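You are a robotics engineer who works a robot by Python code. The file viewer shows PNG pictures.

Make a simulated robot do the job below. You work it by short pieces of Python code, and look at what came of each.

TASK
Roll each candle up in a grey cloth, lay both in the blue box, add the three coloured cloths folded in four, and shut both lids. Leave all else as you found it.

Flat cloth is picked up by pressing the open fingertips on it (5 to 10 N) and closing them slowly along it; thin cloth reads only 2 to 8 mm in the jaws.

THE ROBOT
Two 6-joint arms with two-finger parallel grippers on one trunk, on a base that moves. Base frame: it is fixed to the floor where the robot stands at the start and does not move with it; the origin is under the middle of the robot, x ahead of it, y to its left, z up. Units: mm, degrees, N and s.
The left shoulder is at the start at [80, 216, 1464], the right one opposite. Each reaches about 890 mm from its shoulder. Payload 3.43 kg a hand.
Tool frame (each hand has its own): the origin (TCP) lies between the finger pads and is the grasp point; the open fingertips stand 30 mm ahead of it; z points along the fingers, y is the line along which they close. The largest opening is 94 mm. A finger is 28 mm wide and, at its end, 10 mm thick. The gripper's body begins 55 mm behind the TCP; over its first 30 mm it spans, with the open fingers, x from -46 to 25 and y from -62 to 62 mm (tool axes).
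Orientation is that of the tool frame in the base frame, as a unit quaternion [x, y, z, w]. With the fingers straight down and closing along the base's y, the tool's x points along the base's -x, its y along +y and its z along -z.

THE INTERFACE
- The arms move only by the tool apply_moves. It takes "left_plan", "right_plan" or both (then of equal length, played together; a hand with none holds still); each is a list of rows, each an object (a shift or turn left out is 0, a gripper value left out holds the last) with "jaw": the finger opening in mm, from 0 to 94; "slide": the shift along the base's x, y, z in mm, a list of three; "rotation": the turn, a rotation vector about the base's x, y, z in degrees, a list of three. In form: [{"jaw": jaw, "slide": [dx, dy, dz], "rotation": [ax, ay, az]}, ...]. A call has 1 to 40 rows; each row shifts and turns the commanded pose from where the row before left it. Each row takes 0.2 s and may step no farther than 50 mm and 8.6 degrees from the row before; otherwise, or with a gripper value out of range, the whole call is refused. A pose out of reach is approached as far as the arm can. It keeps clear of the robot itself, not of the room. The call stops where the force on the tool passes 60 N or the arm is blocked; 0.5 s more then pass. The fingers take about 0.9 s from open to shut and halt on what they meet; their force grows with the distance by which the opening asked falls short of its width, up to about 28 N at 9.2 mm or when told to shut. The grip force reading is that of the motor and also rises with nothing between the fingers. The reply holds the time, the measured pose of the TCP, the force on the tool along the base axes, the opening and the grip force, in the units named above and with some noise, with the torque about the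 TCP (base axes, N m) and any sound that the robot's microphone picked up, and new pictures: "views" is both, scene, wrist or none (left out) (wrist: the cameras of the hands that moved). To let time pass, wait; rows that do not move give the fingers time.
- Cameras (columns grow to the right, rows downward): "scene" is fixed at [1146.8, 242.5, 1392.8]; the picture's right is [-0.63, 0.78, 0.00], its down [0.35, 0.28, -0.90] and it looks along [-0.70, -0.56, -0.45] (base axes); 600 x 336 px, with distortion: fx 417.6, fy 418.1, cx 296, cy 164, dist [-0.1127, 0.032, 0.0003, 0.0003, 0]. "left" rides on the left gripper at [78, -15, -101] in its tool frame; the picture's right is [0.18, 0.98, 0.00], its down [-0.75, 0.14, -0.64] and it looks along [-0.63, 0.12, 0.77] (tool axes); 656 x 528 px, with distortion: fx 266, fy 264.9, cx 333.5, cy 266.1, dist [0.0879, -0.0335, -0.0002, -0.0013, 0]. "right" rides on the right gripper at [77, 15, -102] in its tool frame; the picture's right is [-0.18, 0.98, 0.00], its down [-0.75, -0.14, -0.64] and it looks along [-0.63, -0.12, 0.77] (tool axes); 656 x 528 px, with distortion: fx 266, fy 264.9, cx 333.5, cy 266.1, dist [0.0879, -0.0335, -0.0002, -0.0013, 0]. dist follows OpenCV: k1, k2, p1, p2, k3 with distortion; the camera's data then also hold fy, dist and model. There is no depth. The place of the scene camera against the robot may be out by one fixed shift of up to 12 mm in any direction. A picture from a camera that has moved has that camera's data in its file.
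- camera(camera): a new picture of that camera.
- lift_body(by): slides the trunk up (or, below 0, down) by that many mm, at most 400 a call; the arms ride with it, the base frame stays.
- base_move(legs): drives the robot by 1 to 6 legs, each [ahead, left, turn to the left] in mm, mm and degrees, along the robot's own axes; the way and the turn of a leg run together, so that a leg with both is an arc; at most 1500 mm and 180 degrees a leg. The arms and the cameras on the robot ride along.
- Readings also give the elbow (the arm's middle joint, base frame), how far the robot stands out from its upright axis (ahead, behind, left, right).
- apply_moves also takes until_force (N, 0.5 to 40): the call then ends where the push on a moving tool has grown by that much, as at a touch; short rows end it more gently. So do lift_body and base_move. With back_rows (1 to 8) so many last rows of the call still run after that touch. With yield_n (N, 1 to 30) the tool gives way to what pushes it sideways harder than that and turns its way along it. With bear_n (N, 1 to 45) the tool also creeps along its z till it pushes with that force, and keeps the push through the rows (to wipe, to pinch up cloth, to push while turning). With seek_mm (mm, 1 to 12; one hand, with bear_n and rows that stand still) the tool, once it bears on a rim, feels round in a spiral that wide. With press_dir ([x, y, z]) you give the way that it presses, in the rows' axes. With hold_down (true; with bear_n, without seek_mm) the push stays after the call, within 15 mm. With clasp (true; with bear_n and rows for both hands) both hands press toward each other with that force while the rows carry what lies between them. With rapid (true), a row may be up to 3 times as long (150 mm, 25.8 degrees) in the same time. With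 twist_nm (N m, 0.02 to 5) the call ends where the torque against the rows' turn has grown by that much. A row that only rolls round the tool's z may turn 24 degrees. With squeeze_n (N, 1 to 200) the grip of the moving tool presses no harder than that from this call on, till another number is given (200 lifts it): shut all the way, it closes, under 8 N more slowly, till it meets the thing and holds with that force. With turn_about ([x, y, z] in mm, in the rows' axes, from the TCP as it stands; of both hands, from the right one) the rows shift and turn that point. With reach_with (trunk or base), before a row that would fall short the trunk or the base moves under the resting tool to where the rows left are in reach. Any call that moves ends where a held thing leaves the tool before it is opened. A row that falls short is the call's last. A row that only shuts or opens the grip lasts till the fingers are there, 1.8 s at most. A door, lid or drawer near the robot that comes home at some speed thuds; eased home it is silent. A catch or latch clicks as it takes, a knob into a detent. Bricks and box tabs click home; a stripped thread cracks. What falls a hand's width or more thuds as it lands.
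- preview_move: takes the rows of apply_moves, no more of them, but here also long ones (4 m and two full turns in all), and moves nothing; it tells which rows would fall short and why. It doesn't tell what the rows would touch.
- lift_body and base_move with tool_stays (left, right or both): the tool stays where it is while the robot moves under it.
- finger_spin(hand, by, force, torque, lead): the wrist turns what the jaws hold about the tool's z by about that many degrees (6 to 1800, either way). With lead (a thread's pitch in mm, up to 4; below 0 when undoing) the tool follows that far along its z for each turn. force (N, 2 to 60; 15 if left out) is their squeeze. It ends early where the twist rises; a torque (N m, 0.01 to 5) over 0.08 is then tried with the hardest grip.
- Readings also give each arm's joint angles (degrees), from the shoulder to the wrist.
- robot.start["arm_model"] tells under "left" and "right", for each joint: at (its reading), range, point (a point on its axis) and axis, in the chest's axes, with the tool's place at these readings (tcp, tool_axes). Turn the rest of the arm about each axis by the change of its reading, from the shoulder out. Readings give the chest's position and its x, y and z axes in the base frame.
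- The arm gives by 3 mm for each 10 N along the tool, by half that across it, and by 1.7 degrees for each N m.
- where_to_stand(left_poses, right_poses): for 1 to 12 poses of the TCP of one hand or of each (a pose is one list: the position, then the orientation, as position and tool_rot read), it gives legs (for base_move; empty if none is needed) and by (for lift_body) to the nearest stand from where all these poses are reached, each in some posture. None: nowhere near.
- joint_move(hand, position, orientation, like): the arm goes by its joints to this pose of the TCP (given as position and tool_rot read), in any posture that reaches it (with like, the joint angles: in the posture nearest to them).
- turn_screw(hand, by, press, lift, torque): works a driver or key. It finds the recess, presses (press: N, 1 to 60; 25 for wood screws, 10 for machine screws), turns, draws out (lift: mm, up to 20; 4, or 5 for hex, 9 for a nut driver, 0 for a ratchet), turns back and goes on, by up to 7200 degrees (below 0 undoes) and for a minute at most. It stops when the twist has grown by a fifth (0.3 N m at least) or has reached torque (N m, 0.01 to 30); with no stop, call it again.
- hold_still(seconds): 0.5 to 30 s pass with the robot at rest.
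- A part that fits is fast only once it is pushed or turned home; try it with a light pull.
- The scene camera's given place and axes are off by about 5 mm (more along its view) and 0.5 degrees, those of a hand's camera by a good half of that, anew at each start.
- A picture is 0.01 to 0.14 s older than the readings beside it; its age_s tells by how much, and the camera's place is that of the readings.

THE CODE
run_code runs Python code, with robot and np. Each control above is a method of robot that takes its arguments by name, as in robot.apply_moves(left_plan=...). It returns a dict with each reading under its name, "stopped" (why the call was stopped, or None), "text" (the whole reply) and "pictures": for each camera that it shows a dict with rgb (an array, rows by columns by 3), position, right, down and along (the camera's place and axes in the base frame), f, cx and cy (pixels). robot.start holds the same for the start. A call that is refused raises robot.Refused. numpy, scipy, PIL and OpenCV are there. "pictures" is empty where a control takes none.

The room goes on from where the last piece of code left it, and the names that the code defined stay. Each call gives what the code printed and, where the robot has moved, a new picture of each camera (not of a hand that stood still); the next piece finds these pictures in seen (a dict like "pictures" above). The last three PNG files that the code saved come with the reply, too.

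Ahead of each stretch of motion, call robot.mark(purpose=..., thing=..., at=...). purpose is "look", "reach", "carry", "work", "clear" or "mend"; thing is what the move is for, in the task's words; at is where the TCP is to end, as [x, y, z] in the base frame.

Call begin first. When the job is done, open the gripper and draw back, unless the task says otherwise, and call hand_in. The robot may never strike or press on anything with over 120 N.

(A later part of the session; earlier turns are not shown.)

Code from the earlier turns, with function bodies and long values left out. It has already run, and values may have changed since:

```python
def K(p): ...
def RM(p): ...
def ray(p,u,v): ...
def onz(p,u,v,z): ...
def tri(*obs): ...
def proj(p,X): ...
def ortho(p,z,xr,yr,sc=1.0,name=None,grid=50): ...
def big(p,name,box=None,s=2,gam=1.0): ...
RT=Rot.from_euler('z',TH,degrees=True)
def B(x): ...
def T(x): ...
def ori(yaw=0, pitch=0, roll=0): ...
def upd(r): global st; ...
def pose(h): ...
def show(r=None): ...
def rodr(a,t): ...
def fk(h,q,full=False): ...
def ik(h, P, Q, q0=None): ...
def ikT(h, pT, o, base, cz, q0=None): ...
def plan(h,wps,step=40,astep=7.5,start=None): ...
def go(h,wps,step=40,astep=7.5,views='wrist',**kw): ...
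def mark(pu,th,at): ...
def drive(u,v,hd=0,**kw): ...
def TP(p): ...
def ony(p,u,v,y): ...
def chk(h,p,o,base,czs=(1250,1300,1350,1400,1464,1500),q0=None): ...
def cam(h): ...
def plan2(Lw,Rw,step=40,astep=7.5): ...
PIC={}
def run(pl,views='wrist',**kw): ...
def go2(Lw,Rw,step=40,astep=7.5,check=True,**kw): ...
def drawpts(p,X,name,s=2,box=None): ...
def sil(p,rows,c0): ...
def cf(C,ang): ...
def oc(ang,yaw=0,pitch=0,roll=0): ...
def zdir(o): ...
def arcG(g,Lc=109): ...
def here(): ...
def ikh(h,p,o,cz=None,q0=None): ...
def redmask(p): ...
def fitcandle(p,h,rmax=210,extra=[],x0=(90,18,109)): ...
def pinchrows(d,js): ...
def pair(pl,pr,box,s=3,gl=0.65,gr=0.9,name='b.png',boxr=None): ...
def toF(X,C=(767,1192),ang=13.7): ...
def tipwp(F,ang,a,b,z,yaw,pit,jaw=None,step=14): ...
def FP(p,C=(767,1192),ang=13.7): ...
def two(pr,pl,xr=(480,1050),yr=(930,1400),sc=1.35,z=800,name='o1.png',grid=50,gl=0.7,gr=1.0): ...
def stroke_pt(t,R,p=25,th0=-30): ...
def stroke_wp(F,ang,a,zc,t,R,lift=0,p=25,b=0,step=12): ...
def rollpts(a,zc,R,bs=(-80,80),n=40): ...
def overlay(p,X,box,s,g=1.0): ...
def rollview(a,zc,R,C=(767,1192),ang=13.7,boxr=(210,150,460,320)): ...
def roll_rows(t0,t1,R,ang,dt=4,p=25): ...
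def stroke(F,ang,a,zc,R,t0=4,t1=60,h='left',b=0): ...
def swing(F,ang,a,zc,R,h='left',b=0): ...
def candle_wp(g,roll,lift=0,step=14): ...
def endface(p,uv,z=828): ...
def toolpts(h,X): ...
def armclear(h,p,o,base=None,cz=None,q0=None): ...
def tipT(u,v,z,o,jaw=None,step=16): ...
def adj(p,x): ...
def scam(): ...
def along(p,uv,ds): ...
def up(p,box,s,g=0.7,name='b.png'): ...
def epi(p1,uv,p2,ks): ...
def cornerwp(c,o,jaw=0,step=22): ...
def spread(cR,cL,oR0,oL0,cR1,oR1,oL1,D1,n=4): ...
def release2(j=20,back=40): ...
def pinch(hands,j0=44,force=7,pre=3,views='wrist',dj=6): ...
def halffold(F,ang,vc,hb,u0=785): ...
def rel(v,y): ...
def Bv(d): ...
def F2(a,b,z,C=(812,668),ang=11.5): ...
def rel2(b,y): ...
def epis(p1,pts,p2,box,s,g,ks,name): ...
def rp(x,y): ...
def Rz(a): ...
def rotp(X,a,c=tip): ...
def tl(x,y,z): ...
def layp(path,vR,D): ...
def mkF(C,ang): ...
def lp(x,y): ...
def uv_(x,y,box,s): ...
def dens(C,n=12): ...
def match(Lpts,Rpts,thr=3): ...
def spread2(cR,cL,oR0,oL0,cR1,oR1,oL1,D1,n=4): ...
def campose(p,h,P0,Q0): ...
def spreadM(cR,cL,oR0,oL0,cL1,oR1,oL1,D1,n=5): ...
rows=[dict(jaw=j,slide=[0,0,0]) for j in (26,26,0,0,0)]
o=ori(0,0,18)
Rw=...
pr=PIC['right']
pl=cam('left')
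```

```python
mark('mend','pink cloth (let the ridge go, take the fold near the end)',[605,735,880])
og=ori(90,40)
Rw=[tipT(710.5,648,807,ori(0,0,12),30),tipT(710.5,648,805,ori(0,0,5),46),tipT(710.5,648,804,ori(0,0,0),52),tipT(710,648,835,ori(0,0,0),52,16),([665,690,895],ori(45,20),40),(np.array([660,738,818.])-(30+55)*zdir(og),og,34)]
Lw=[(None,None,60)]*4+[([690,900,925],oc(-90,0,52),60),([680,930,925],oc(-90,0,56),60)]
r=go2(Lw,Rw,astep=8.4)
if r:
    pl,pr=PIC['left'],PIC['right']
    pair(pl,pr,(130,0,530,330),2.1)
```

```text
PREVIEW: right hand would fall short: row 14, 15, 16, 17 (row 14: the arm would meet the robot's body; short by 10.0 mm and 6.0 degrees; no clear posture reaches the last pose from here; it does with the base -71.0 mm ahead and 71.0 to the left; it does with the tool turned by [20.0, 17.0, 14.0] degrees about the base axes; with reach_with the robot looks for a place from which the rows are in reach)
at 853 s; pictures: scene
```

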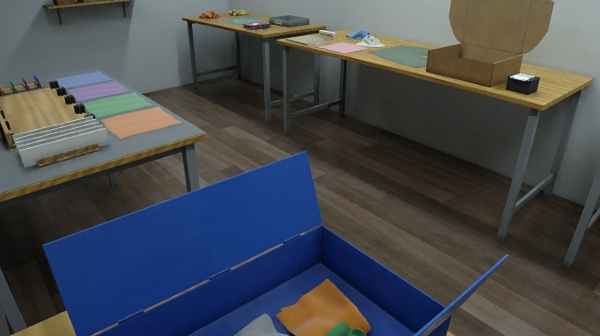

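```python
Rw=[tipT(710.5,648,807,ori(0,0,12),30),tipT(710.5,648,805,ori(0,0,5),46),tipT(710.5,648,804,ori(0,0,0),52),tipT(710,648,835,ori(0,0,0),52,16),([705,650,900],ori(35,15),40)]
Lw=[(None,None,60)]*4+[([750,850,925],oc(-90,0,52),60)]
r=go2(Lw,Rw,astep=8.4,views='none')
r=drive(215,715)
r=go2([([680,930,925],oc(-90,0,56),60)],[(np.array([660,738,818.])-(30+55)*zdir(og),og,34)],astep=8.4)
if r:
    pl,pr=PIC['left'],PIC['right']
    pair(pl,pr,(130,0,530,330),2.1)
```

```text
t 855.3 stopped None
  left T [751.  850.1 926. ] z [-0.   -0.79 -0.62] y [ 1. -0.  0.] F [-1.4 -0.1  1.7] w 60.1 g 0.0 q [23.1, 10.7, 0.0, 67.4, 47.2, -100.2, -114.1]
  right T [704.9 650.9 897. ] z [ 0.26 -0.01 -0.97] y [-0.55  0.82 -0.15] F [-0.9 -1.7 -0.4] w 40.4 g 0.0 q [-40.2, 1.0, 0.0, 87.2, -10.1, -77.2, 6.9]
  base T [298.7 634.6] -0.1 chest z 1503.8
t 857.2 stopped None
  left T [663.6 931.5 926. ] z [ 0.   -0.79 -0.62] y [1. 0. 0.] F [-0.  -0.3  1.8] w 60.1 g 0.1 q [23.1, 10.7, 0.0, 67.3, 47.1, -100.1, -114.1]
  right T [618.3 732.1 897.3] z [ 0.26 -0.01 -0.97] y [-0.55  0.82 -0.15] F [ 0.9 -2.1  1.2] w 40.4 g 0.1 q [-40.2, 1.0, 0.0, 87.2, -10.1, -77.2, 7.0]
  base T [212.  715.8] 0.3 chest z 1503.8
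t 859.2 stopped None
  left T [681.5 929.  924.9] z [-0.   -0.83 -0.56] y [ 1.  0. -0.] F [-0.1  1.7  2.1] w 60.1 g 0.0 q [23.1, 15.1, 0.0, 58.8, 50.3, -99.2, -116.7]
  right T [606.3 737.5 882.7] z [ 0.64 -0.   -0.77] y [-0.77 -0.   -0.64] F [ 0.4 -1.   2.1] w 34.4 g 0.0 q [-52.6, -6.4, 0.0, 84.8, -37.5, -57.9, -22.4]
  base T [212.2 715.7] 0.3 chest z 1503.8
at 859 s; pictures: scene, right, left, b.png
```

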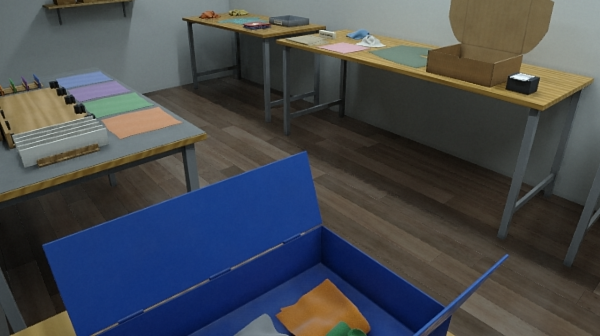

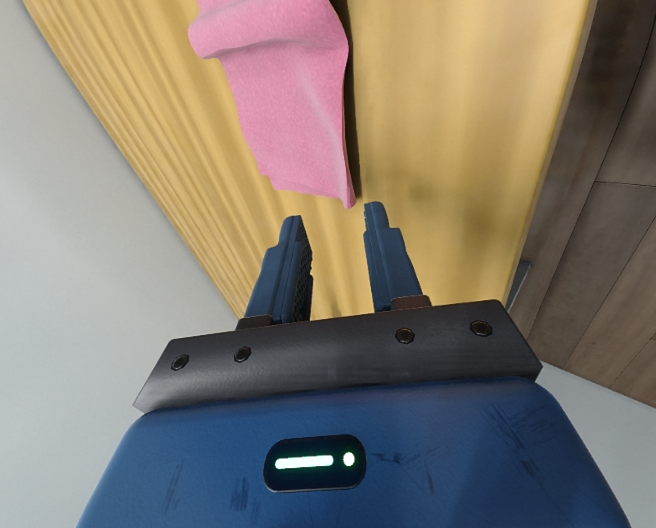

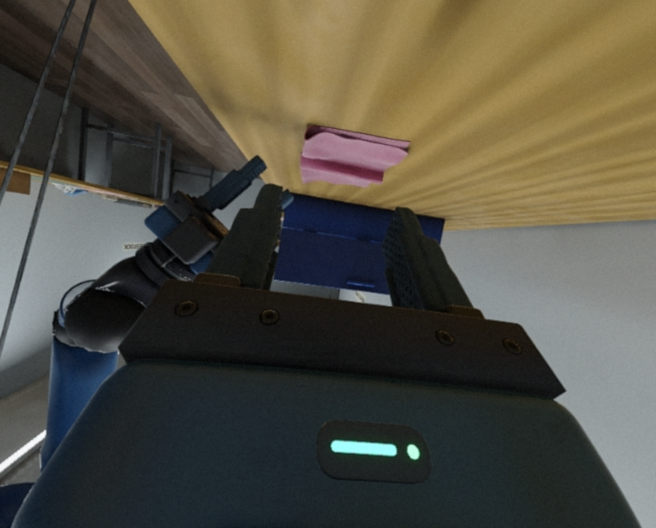

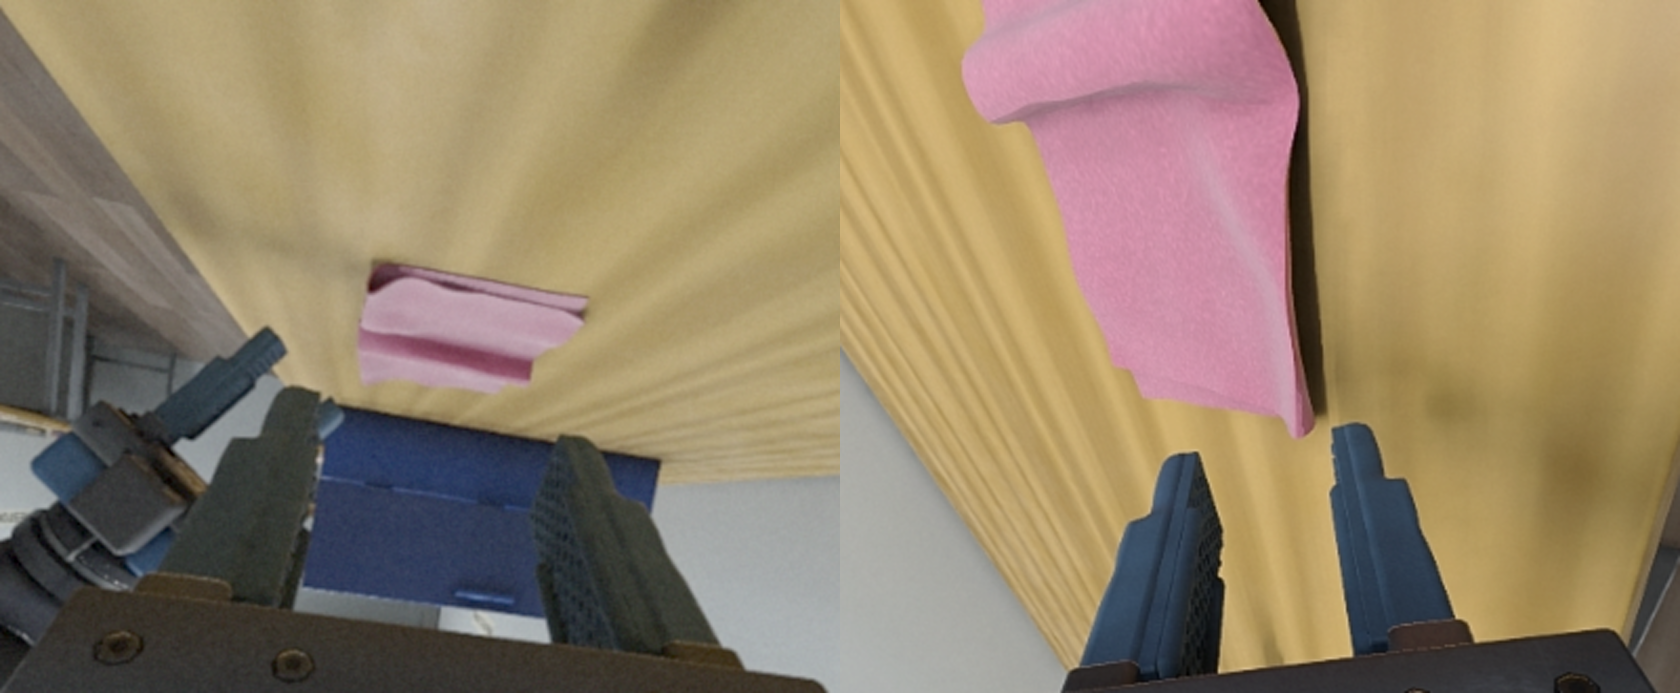

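```python
pl=cam('left');pr=cam('right')
bl=(290,110,425,200);br=(230,100,390,230)
up(pl,bl,9,0.6,'l.png');up(pr,br,7,0.9,'r.png')
print('top of fold',tri((pl,305.5,139),(pr,350,208)))
print('lower free',tri((pl,410,141),(pr,274,189)))
print('upper free',tri((pl,408,153),(pr,259,174)))
print('bottom of fold',onz(pl,307,125,802),onz(pr,355,198,802))
```

```text
top of fold (array([652.7, 755.7, 815.4]), [1.7, 1.7])
lower free (array([763.6, 763.8, 800.7]), [0.1, 0.1])
upper free (array([769.9, 746.2, 806.8]), [0.3, 0.3])
bottom of fold [653.70932979 754.07769834 802.        ] [655.64014426 754.73073028 802.        ]
at 859 s; pictures: l.png, r.png
```

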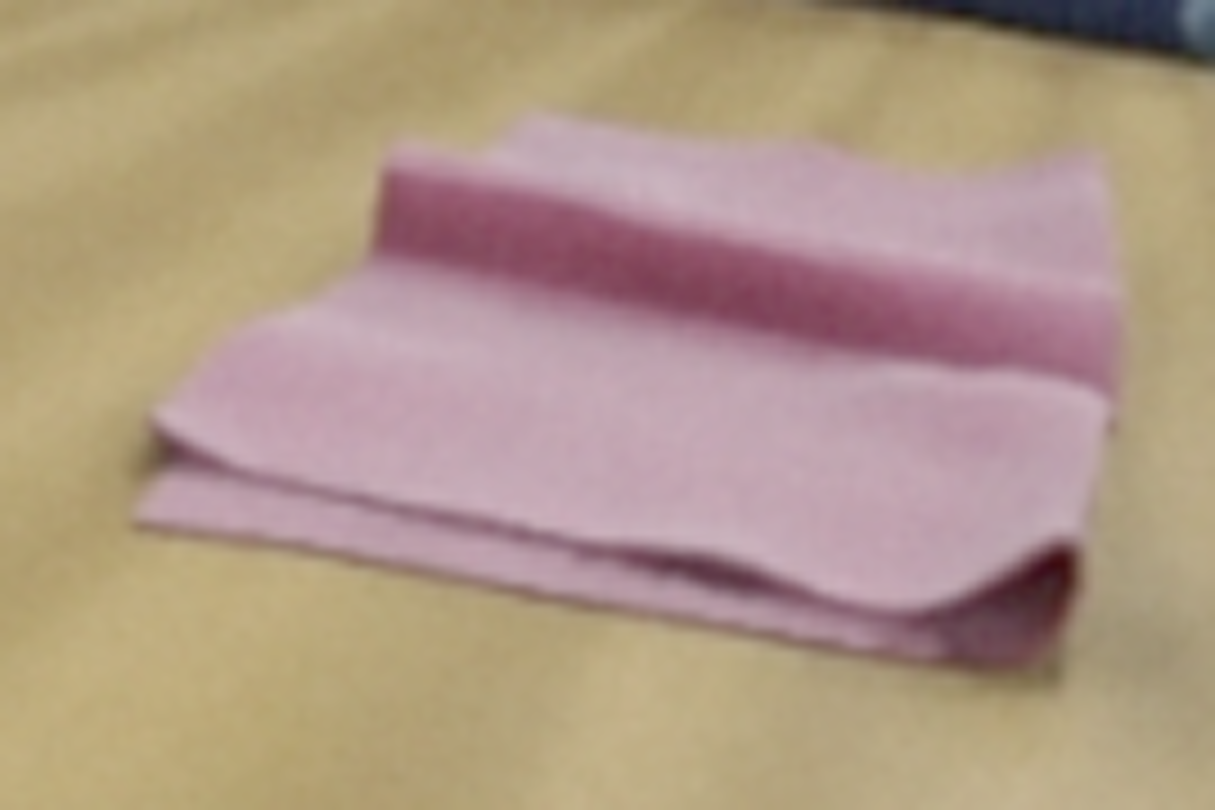

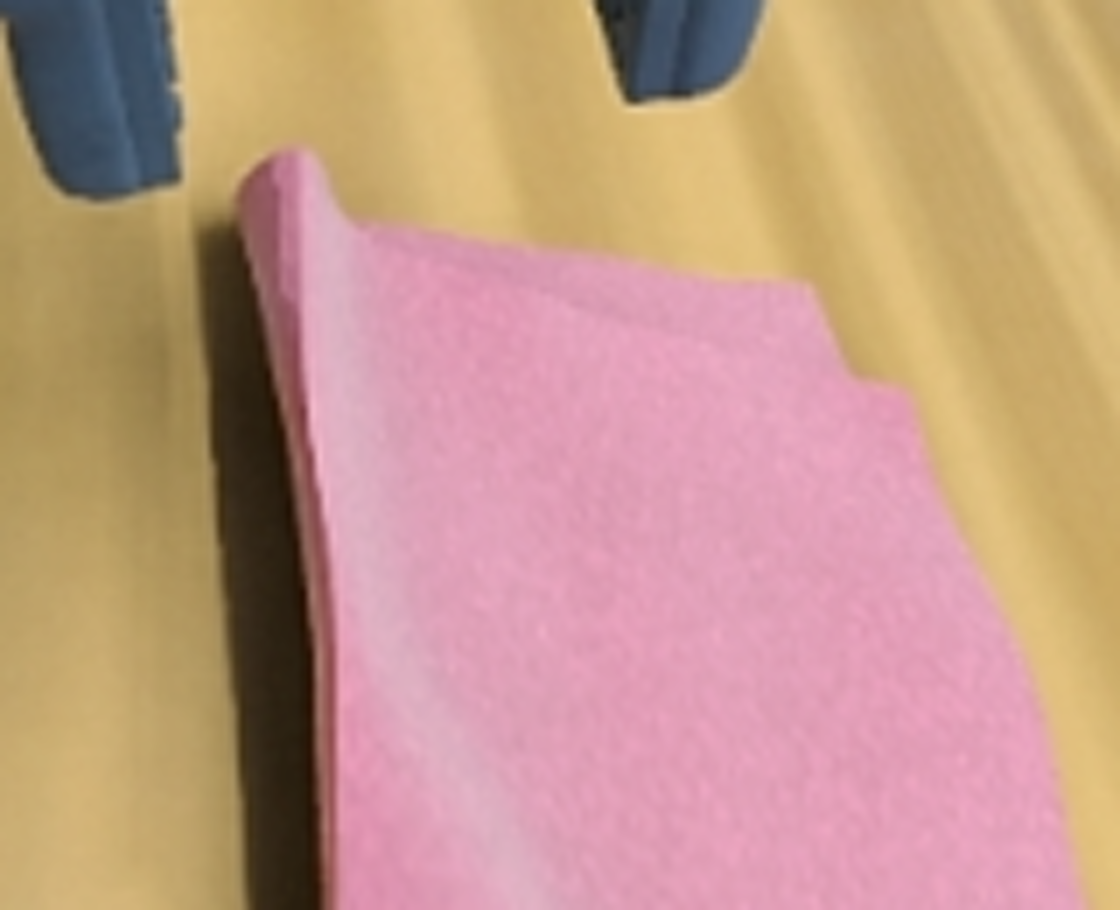

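```python
og=ori(90,8)
mark('reach','pink cloth fold at its left end',[656,735,834])
Rw=[tipT(655,735,835,ori(90,16),24,25),tipT(659,735,815,og,24,12),tipT(660,735,804.2,og,24,8),tipT(658,735,804,og,18),tipT(656,735,803.6,og,12),tipT(654,735,803.3,og,0),tipT(654,735,803.2,og,0),tipT(654,735,803.2,og,0),tipT(654,735,803.2,og,0)]
r=go2(None,Rw)
pl=cam('left');pr=PIC['right']
pair(pl,pr,(200,60,460,260),3.2)
```

```text
t 862.1 stopped None
  left T [681.7 929.2 924.8] z [-0.   -0.83 -0.56] y [ 1.  0. -0.] F [-0.1  0.9  2. ] w 60.1 g 0.1 q [23.1, 15.1, 0.0, 58.8, 50.3, -99.2, -116.7]
  right T [650.4 734.7 832.7] z [ 0.13  0.01 -0.99] y [-0.99  0.   -0.13] F [-0.3 -0.8  0.4] w 2.5 g 28.3 q [-35.2, 11.4, 0.0, 63.3, -4.5, -68.2, -53.0]
  base T [212.2 715.7] 0.3 chest z 1503.8
at 862 s; pictures: scene, right, b.png
```

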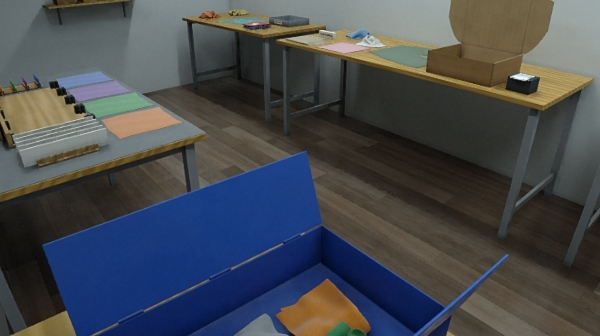

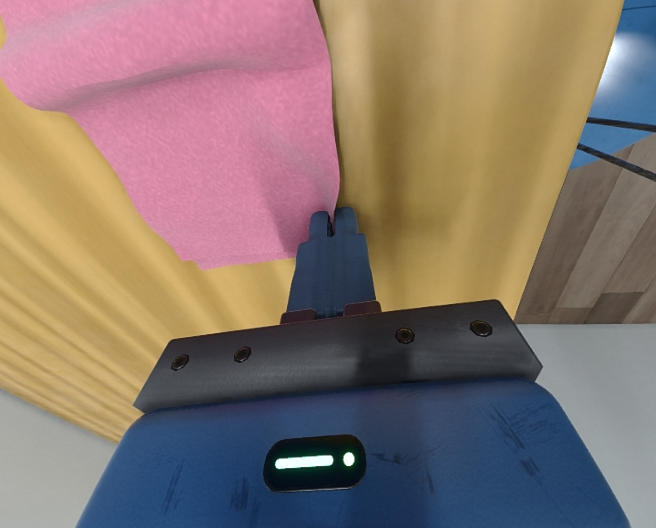

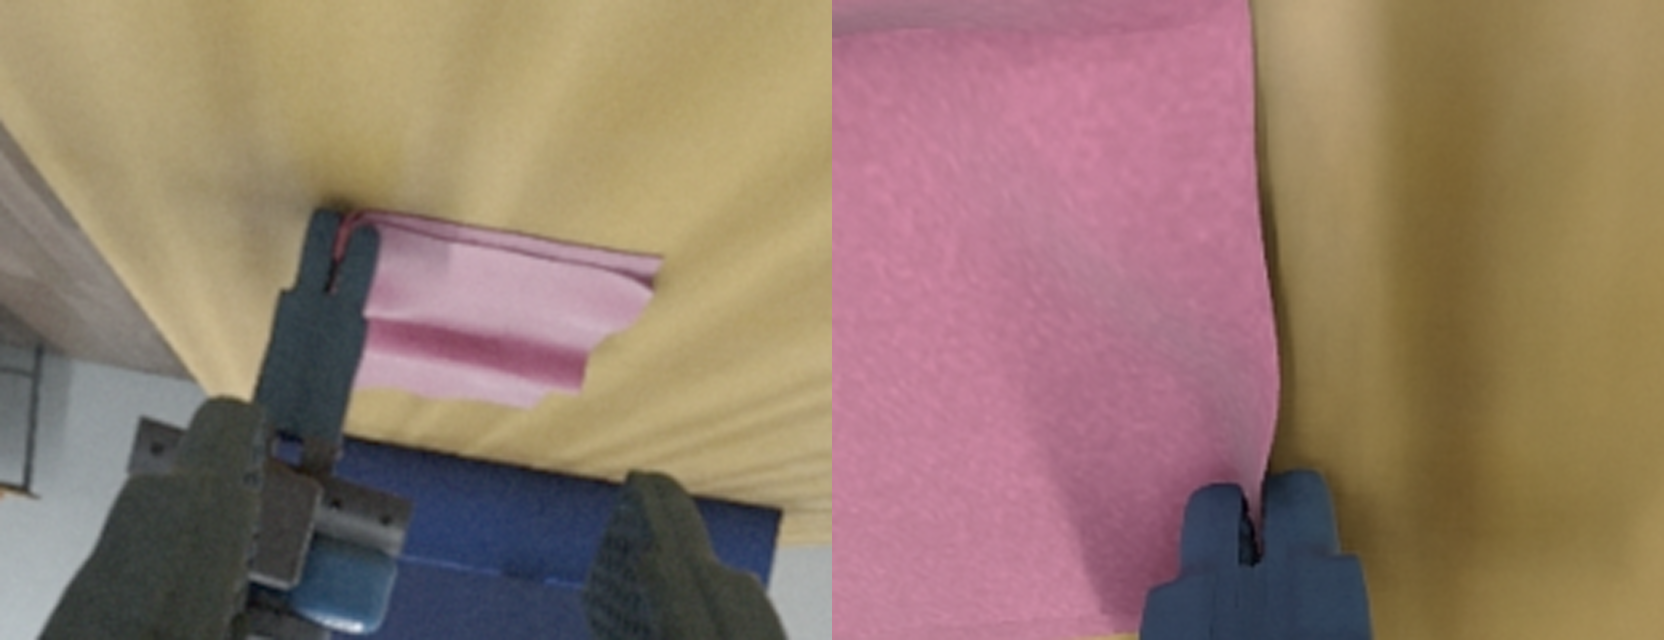

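```python
mark('carry','pink cloth end (raise)',[715,752,960])
oL=oc(-90,0,68)
Rw=[tipT(662,740,835,ori(90,8,6),0,12),tipT(690,755,885,ori(90,6,16),0,14),tipT(712,770,932,ori(90,4,26),0,14)]
Lw=[(None,None,60),([695,915,915],oc(-90,0,62),60),([712,885,908],oL,60)]
r=go2(Lw,Rw)
if r:
    pl=cam('left');pr=cam('right')
    pair(pl,pr,(130,0,530,330),2.1)
```

```text
t 865.1 stopped None
  left T [710.7 884.8 908.2] z [-0.   -0.93 -0.38] y [ 1. -0. -0.] F [0.4 0.7 2.2] w 60.1 g 0.1 q [18.7, 31.9, 0.0, 18.6, 61.2, -89.8, -133.2]
  right T [710.6 757.4 958.5] z [ 0.07  0.44 -0.9 ] y [-1.    0.03 -0.07] F [0.7 0.4 0.4] w 2.5 g 27.8 q [-22.5, 13.0, 0.0, 80.7, 22.3, -79.9, -67.5]
  base T [212.2 715.6] 0.3 chest z 1503.8
at 866 s; pictures: scene, right, left, b.png
```

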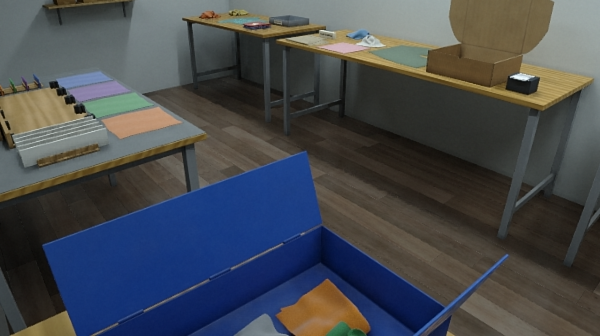

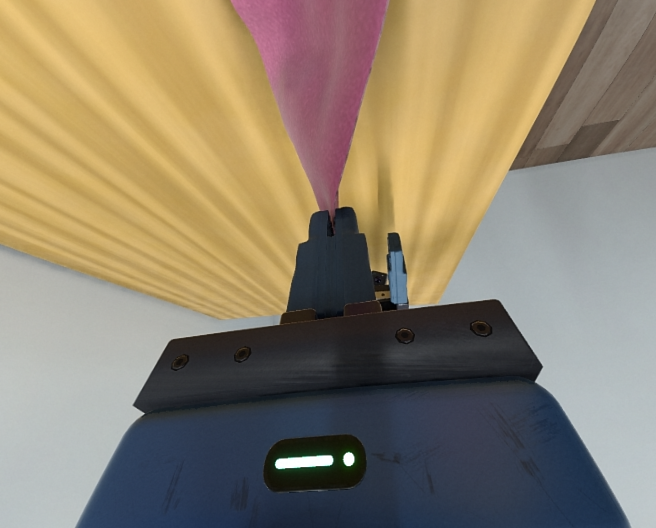

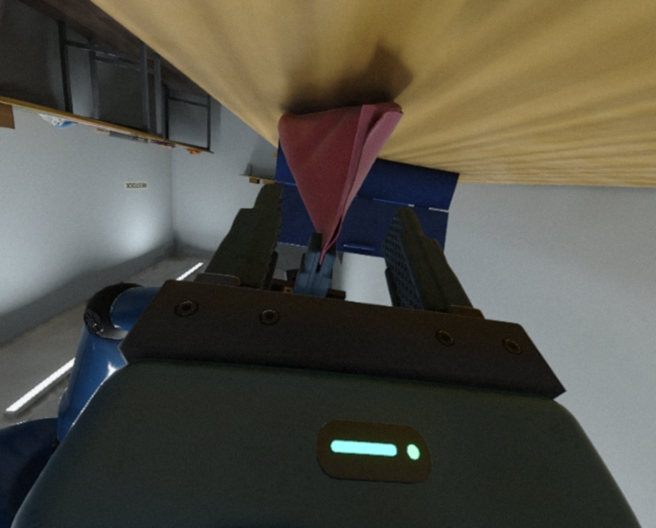

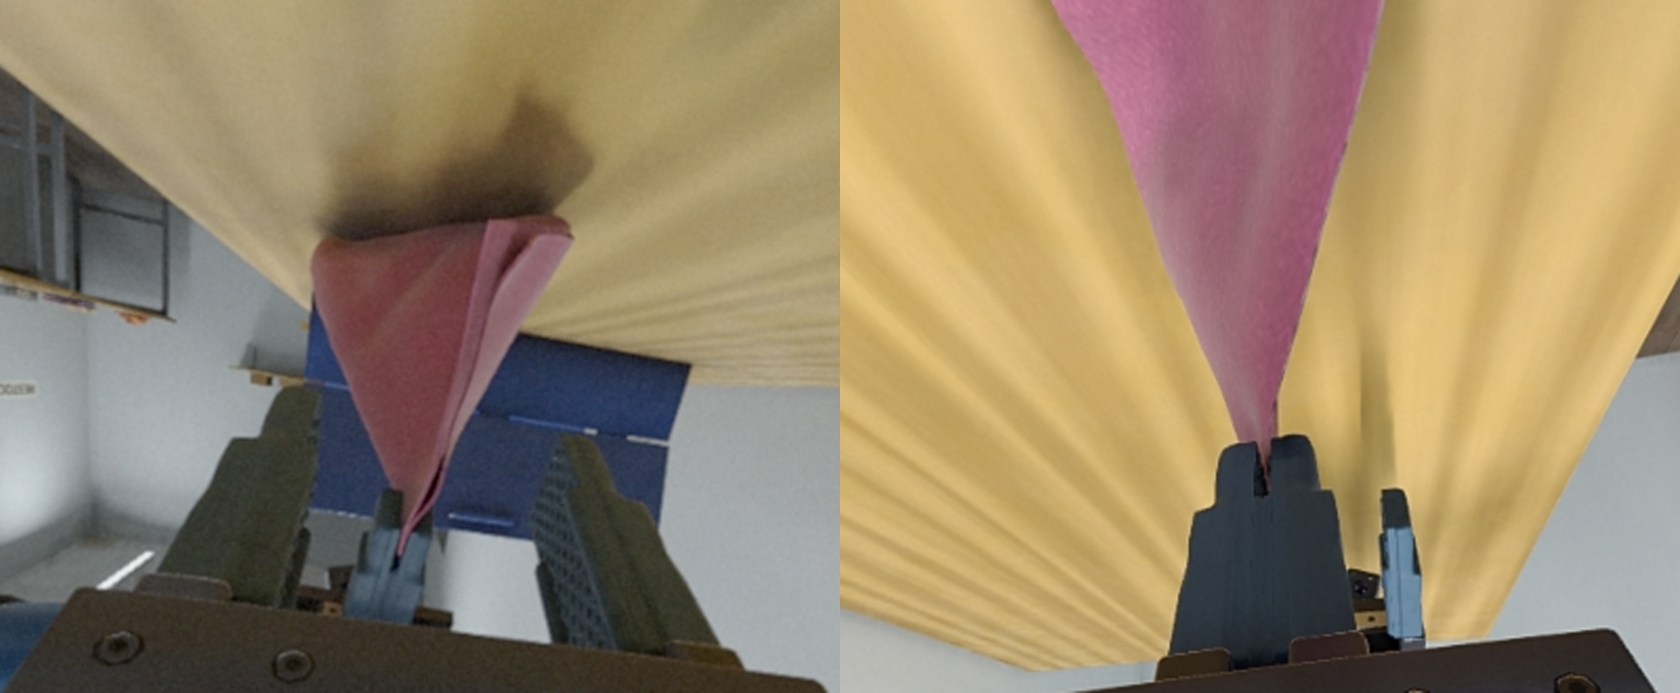

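```python
ims=[cam('left') for i in range(4)]
pl=dict(ims[0]);pl['rgb']=np.mean([i['rgb'] for i in ims],0).astype(np.uint8);plA=pl
bl=(265,85,425,285)
up(pl,bl,6,0.55,'l.png')
P,Q=pose('right');tip=T(P)+30*zdir(Q);print(tip)
for nm,pt in dict(cornerLow=(362,105),cornerTop=(402,113),midLow=(348,175),midTop=(365,180),crest=(320,263)).items():
    o,d=ray(pl,*pt)
    print(nm,[((o+d*(v-o[1])/d[1]).round().tolist(),round(np.linalg.norm(o+d*(v-o[1])/d[1]-tip))) for v in (820,800,780,760,740)])
```

```text
[712.73279025 770.5036171  931.5850501 ]
cornerLow [([720.0, 820.0, 829.0], 114), ([723.0, 800.0, 824.0], 112), ([725.0, 780.0, 819.0], 113), ([727.0, 760.0, 814.0], 119), ([730.0, 740.0, 809.0], 127)]
cornerTop [([746.0, 820.0, 829.0], 119), ([751.0, 800.0, 824.0], 118), ([756.0, 780.0, 819.0], 121), ([761.0, 760.0, 814.0], 128), ([766.0, 740.0, 809.0], 137)]
midLow [([719.0, 820.0, 870.0], 80), ([722.0, 800.0, 869.0], 70), ([724.0, 780.0, 868.0], 65), ([726.0, 760.0, 868.0], 66), ([729.0, 740.0, 867.0], 73)]
midTop [([731.0, 820.0, 871.0], 81), ([735.0, 800.0, 870.0], 72), ([738.0, 780.0, 870.0], 68), ([742.0, 760.0, 869.0], 70), ([746.0, 740.0, 869.0], 77)]
crest [([710.0, 820.0, 933.0], 50), ([712.0, 800.0, 939.0], 31), ([713.0, 780.0, 946.0], 17), ([715.0, 760.0, 952.0], 23), ([716.0, 740.0, 958.0], 40)]
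at 866 s; pictures: l.png
```

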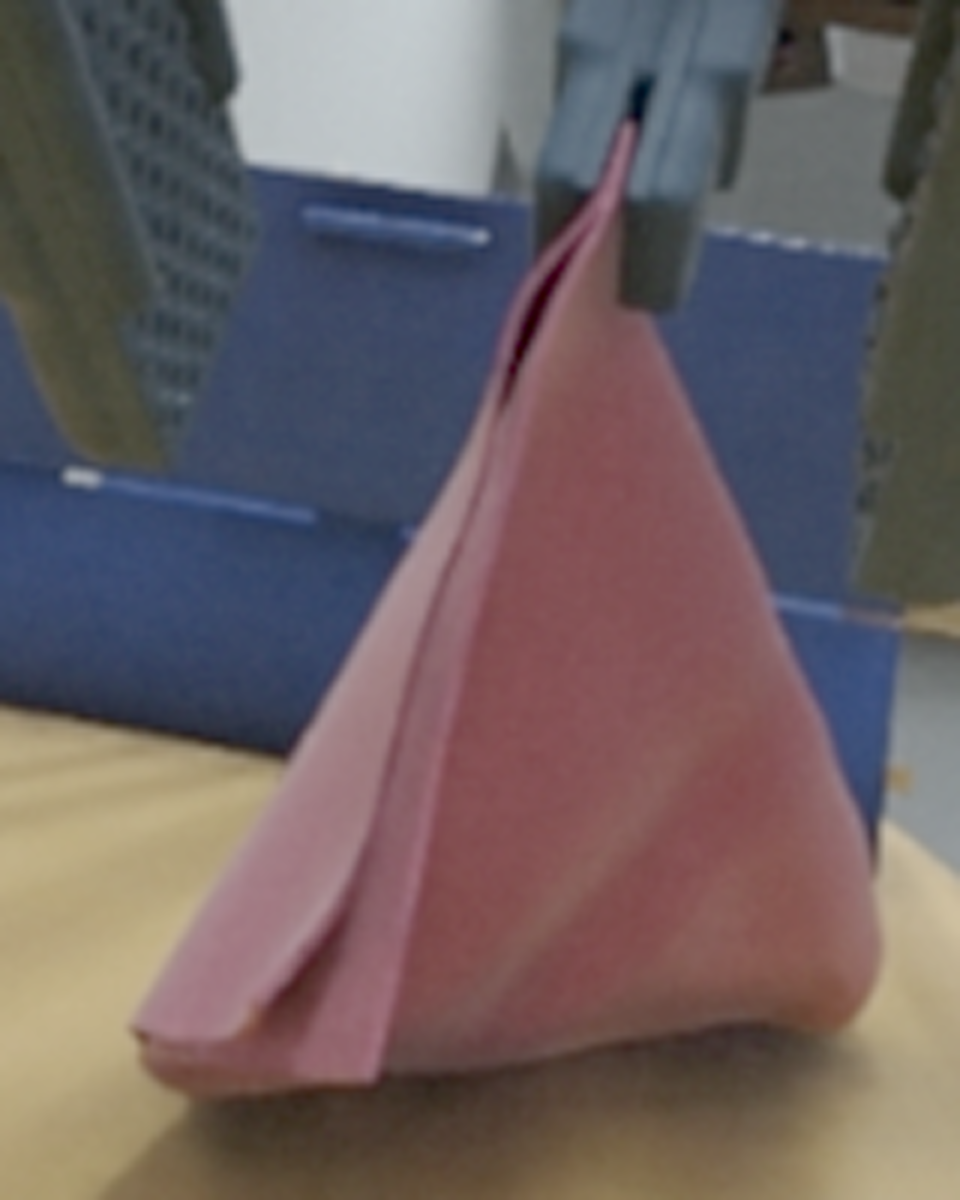

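```python
oL=oc(-72,0,70)
for t_ in ([730,772,878],[722,820,895]):
    for cz in (1503,1440):
        print(t_,cz,armclear('left',np.array(t_)-30*zdir(oL),oL,cz=cz,q0=np.array([10,20,0,50,60,-80,-110.])))
print((np.array([730,772,878])-30*zdir(oL))+(RT.inv()*oL).apply([78,-15,-101]))
```

```text
[730, 772, 878] 1503 {'err': 0.0, 'clear': 606, 'elbow': [417.0, 949.0, 1162.0], 'q': [7.0, 15.0, 42.0, 78.0, -71.0, -119.0]}
[730, 772, 878] 1440 {'err': 0.0, 'clear': 606, 'elbow': [371.0, 943.0, 1085.0], 'q': [7.0, 7.0, 66.0, 73.0, -75.0, -103.0]}
[722, 820, 895] 1503 {'err': 0.0, 'clear': 650, 'elbow': [400.0, 961.0, 1157.0], 'q': [15.0, 12.0, 50.0, 73.0, -78.0, -116.0]}
[722, 820, 895] 1440 {'err': 0.0, 'clear': 650, 'elbow': [364.0, 951.0, 1084.0], 'q': [15.0, 6.0, 71.0, 71.0, -83.0, -102.0]}
[669.45041979 909.81142652 849.50861435]
at 866 s; pictures: none, as the robot has not moved
```

```python
mark('reach','pink cloth end, both layers',[722,800,890])
r=go2([(np.array([712,826,898.])-30*zdir(oL),oL,44,20)],None)
ims=[cam('left') for i in range(4)]
pl=dict(ims[0]);pl['rgb']=np.mean([i['rgb'] for i in ims],0).astype(np.uint8)
bl2=(230,60,430,305)
up(pl,bl2,5,0.55,'l.png')
```

```text
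t 867.0 stopped None
  left T [703.9 852.8 908.1] z [ 0.29 -0.89 -0.34] y [0.95 0.31 0.  ] F [-0.4  0.5  1.7] w 44.2 g 0.1 q [16.5, 10.4, 0.0, 52.7, 72.9, -80.0, -115.3]
  right T [709.7 757.2 958.7] z [ 0.07  0.43 -0.9 ] y [-1.    0.03 -0.06] F [0.3 0.1 0.3] w 2.5 g 28.6 q [-22.6, 12.8, 0.0, 81.0, 22.2, -79.9, -67.4]
  base T [212.2 715.6] 0.3 chest z 1503.8
at 867 s; pictures: scene, left, l.png
```

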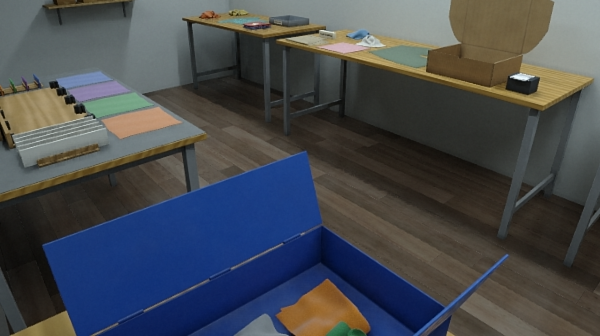

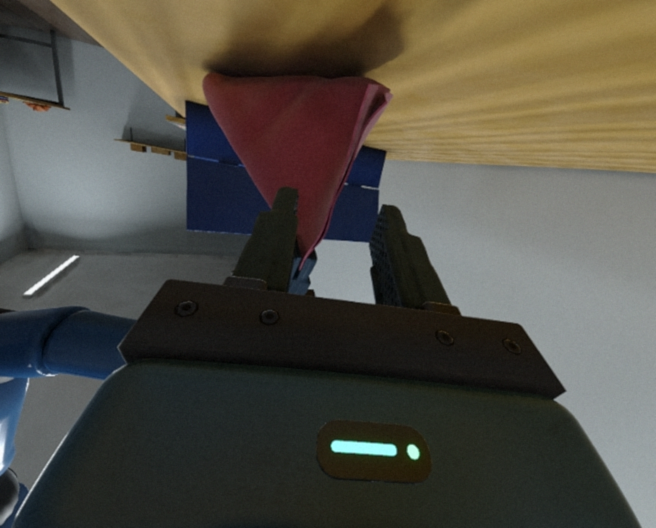

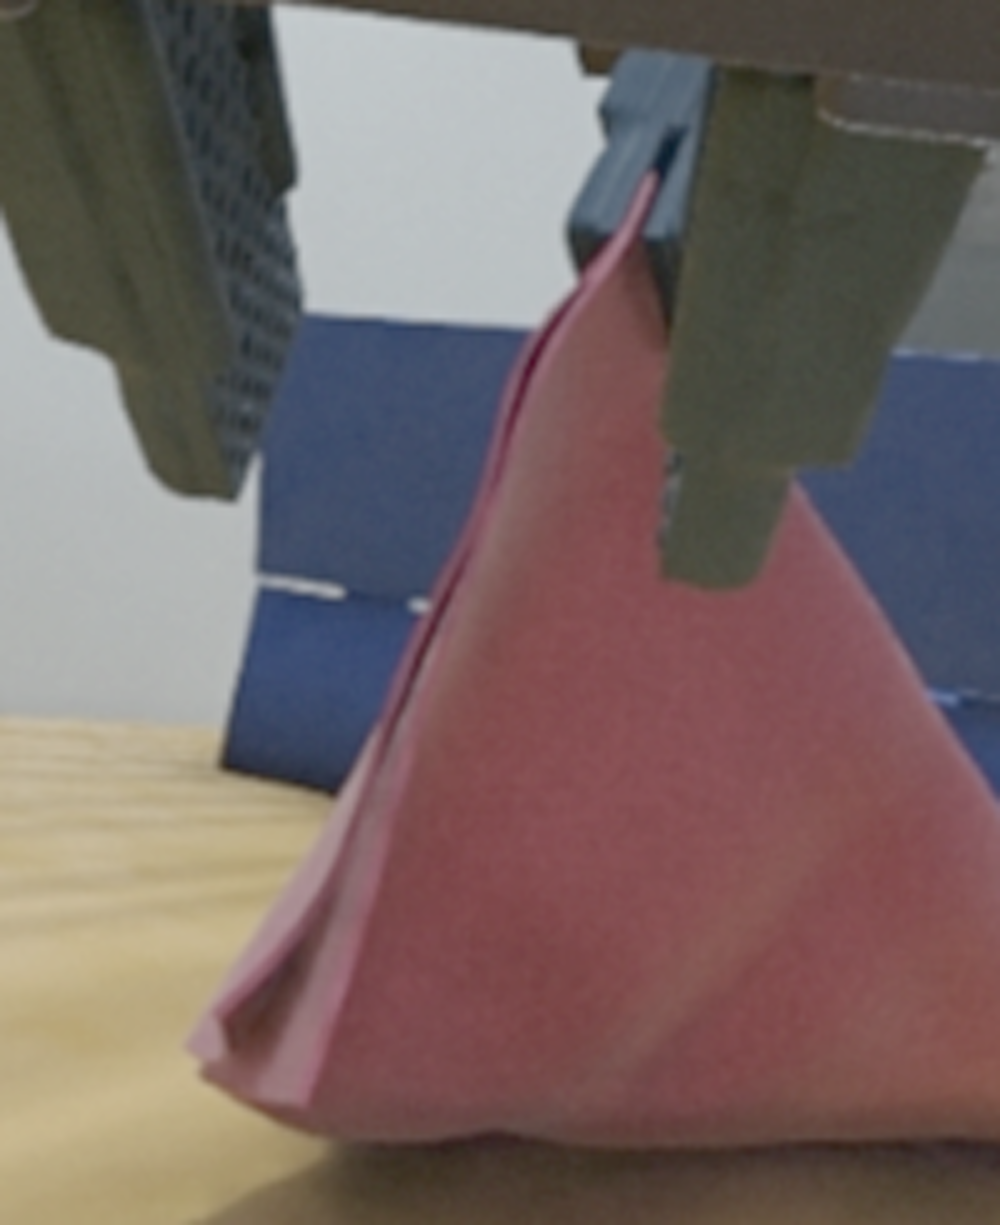

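```python
def match2(pA,ptsA,bA,sA,pB,ptsB,bB,sB):
    A=dens(np.array([uv_(x,y,bA,sA) for x,y in ptsA]),12)
    for q in ptsB:
        res=[tri((pA,*a),(pB,*uv_(*q,bB,sB))) for a in A];e=np.array([x[1][0] for x in res]);i=int(np.argmin(e));print(q,res[i][0].round(),e[i])
print('corner low',tri((plA,*uv_(378,1083,bl,6)),(pl,*uv_(308,1103,bl2,5))))
print('corner top',tri((plA,*uv_(255,1005,bl,6)),(pl,*uv_(215,1010,bl2,5))))
print('crest',tri((plA,*uv_(632,122,bl,6)),(pl,*uv_(652,172,bl2,5))))
print('bulge',tri((plA,*uv_(132,1028,bl,6)),(pl,*uv_(188,1046,bl2,5))))
print('low edge');match2(plA,[(610,205),(545,310),(515,430),(480,590),(445,750),(410,920),(378,1083)],bl,6,pl,[(545,365),(500,480),(455,600),(415,720),(385,850),(350,980)],bl2,5)
print('top edge');match2(plA,[(590,215),(520,290),(495,420),(450,570),(405,700),(370,830),(335,915),(255,1005)],bl,6,pl,[(520,360),(490,460),(445,570),(400,680),(365,790),(320,900)],bl2,5)
```

```text
corner low (array([719.1, 826.1, 830.4]), [0.2, 0.2])
corner top (array([733.5, 821.7, 833.9]), [0.4, 0.4])
crest (array([712.8, 778.3, 947.2]), [0.1, 0.1])
bulge (array([753.5, 791.1, 821.9]), [0.2, 0.2])
low edge
(545, 365) [720. 794. 911.] 0.0
(500, 480) [720. 803. 894.] 0.2
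(455, 600) [719. 811. 878.] 0.3
(415, 720) [719. 817. 864.] 0.3
(385, 850) [720. 818. 851.] 0.1
(350, 980) [720. 821. 840.] 0.1
top edge
(520, 360) [723. 794. 912.] 0.0
(490, 460) [723. 800. 896.] 0.2
(445, 570) [724. 806. 882.] 0.1
(400, 680) [725. 810. 868.] 0.2
(365, 790) [726. 811. 856.] 0.3
(320, 900) [727. 815. 845.] 0.1
at 867 s; pictures: none, as the robot has not moved
```

```python
oL=oc(-73,0,68)
r=go2([(np.array([728,778,877.])-30*zdir(oL),oL,32,13),(None,None,0),(None,None,0),(None,None,0),(None,None,0)],None)
up(PIC['left'],bl2,5,0.55,'l.png')
```

```text
t 869.8 stopped None
  left T [720.3 804.6 887.3] z [ 0.27 -0.89 -0.37] y [ 0.96  0.29 -0.  ] F [-0.6  1.1  2.5] w 6.8 g 27.5 q [8.3, 14.7, 0.0, 43.5, 75.0, -72.0, -117.7]
  right T [710.4 757.5 958.5] z [ 0.07  0.43 -0.9 ] y [-1.    0.03 -0.06] F [ 0.8  0.5 -0.7] w 2.5 g 27.8 q [-22.6, 12.9, 0.0, 80.9, 22.2, -79.9, -67.4]
  base T [212.2 715.7] 0.3 chest z 1503.8
at 870 s; pictures: scene, left, l.png
```

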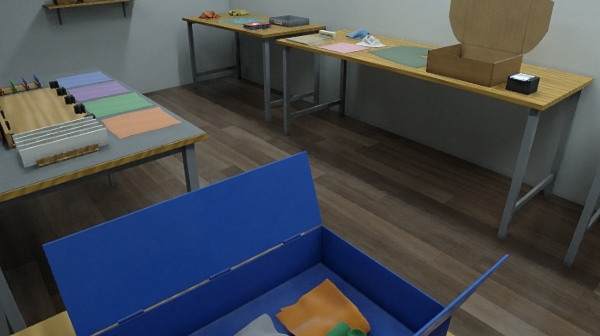

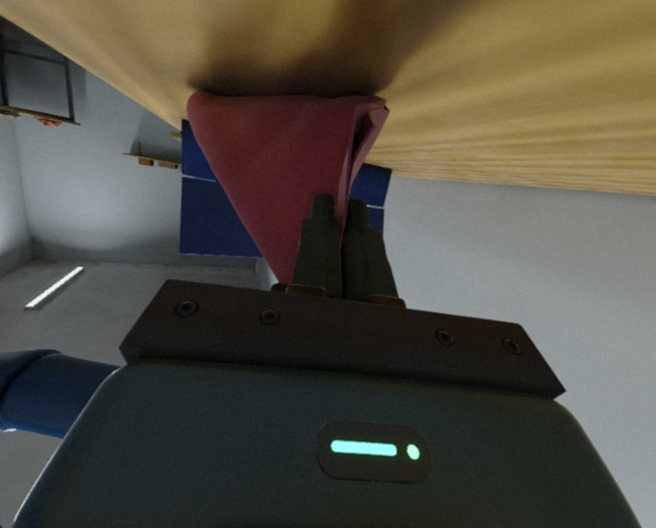

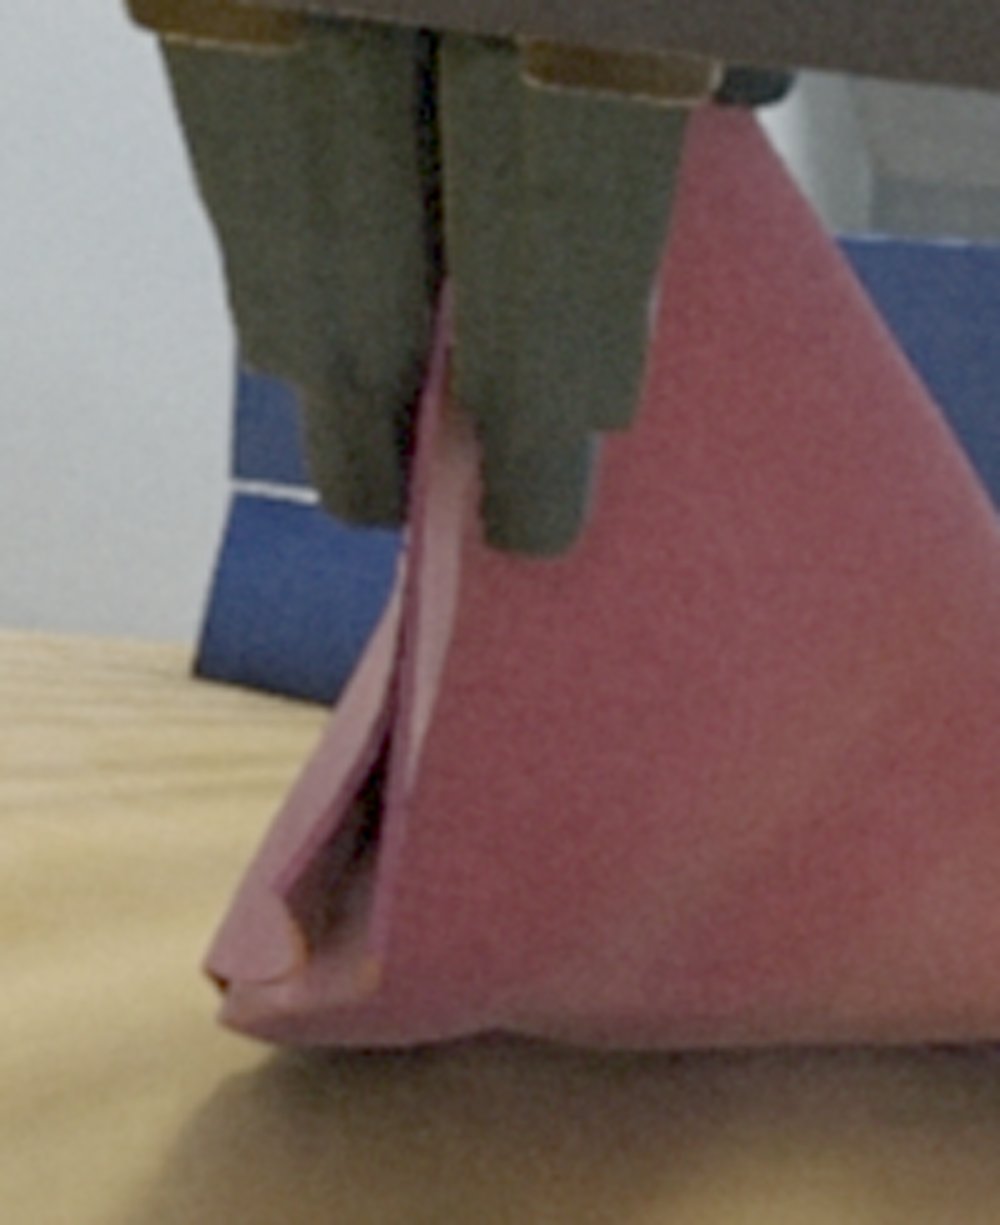

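```python
P,Q=pose('right');pR=T(P);zR=zdir(Q)
mark('carry','pink cloth (doubled, by its end)',[690,740,1110])
Rw=[(pR,None,20),(pR,None,20),(pR-32*zR,None,22,16),([690,660,1020],oc(90,0,36),40,35),([670,570,1010],oc(88,0,48),60,35),([660,540,1005],oc(86,0,52),60,35)]
Lw=[(None,None,0),(None,None,0),(None,None,0),tipT(724,770,925,oc(-80,0,54),0,16),tipT(712,755,1000,ori(-88,8,-28),0,18),tipT(700,745,1080,ori(-90,20,-6),0,18)]
print(armclear('right',[660,540,1005],oc(86,0,52)))
r=go2(Lw,Rw)
if r:
    pl=cam('left');pr=cam('right')
    pair(pl,pr,(130,0,530,330),2.1)
```

```text
{'err': 0.0, 'clear': 101, 'elbow': [347.0, 482.0, 1144.0], 'q': [19.0, 3.0, 91.0, 52.0, -104.0, -96.0]}
t 874.5 stopped None
  left T [ 689.5  748.1 1108.8] z [ 0.35 -0.1  -0.93] y [0.94 0.03 0.34] F [-0.4  0.6  2.2] w 6.8 g 27.9 q [-26.7, 7.4, 0.0, 117.5, -4.0, -104.1, -64.4]
  right T [ 659.5  539.9 1005.1] z [ 0.06  0.78 -0.62] y [-1.    0.07 -0.  ] F [ 0.9 -0.7 -0.2] w 59.5 g 0.0 q [18.9, 2.7, 0.0, 92.0, 51.6, -104.2, -95.4]
  base T [212.2 715.6] 0.3 chest z 1503.8
at 876 s; pictures: scene, right, left, b.png
```

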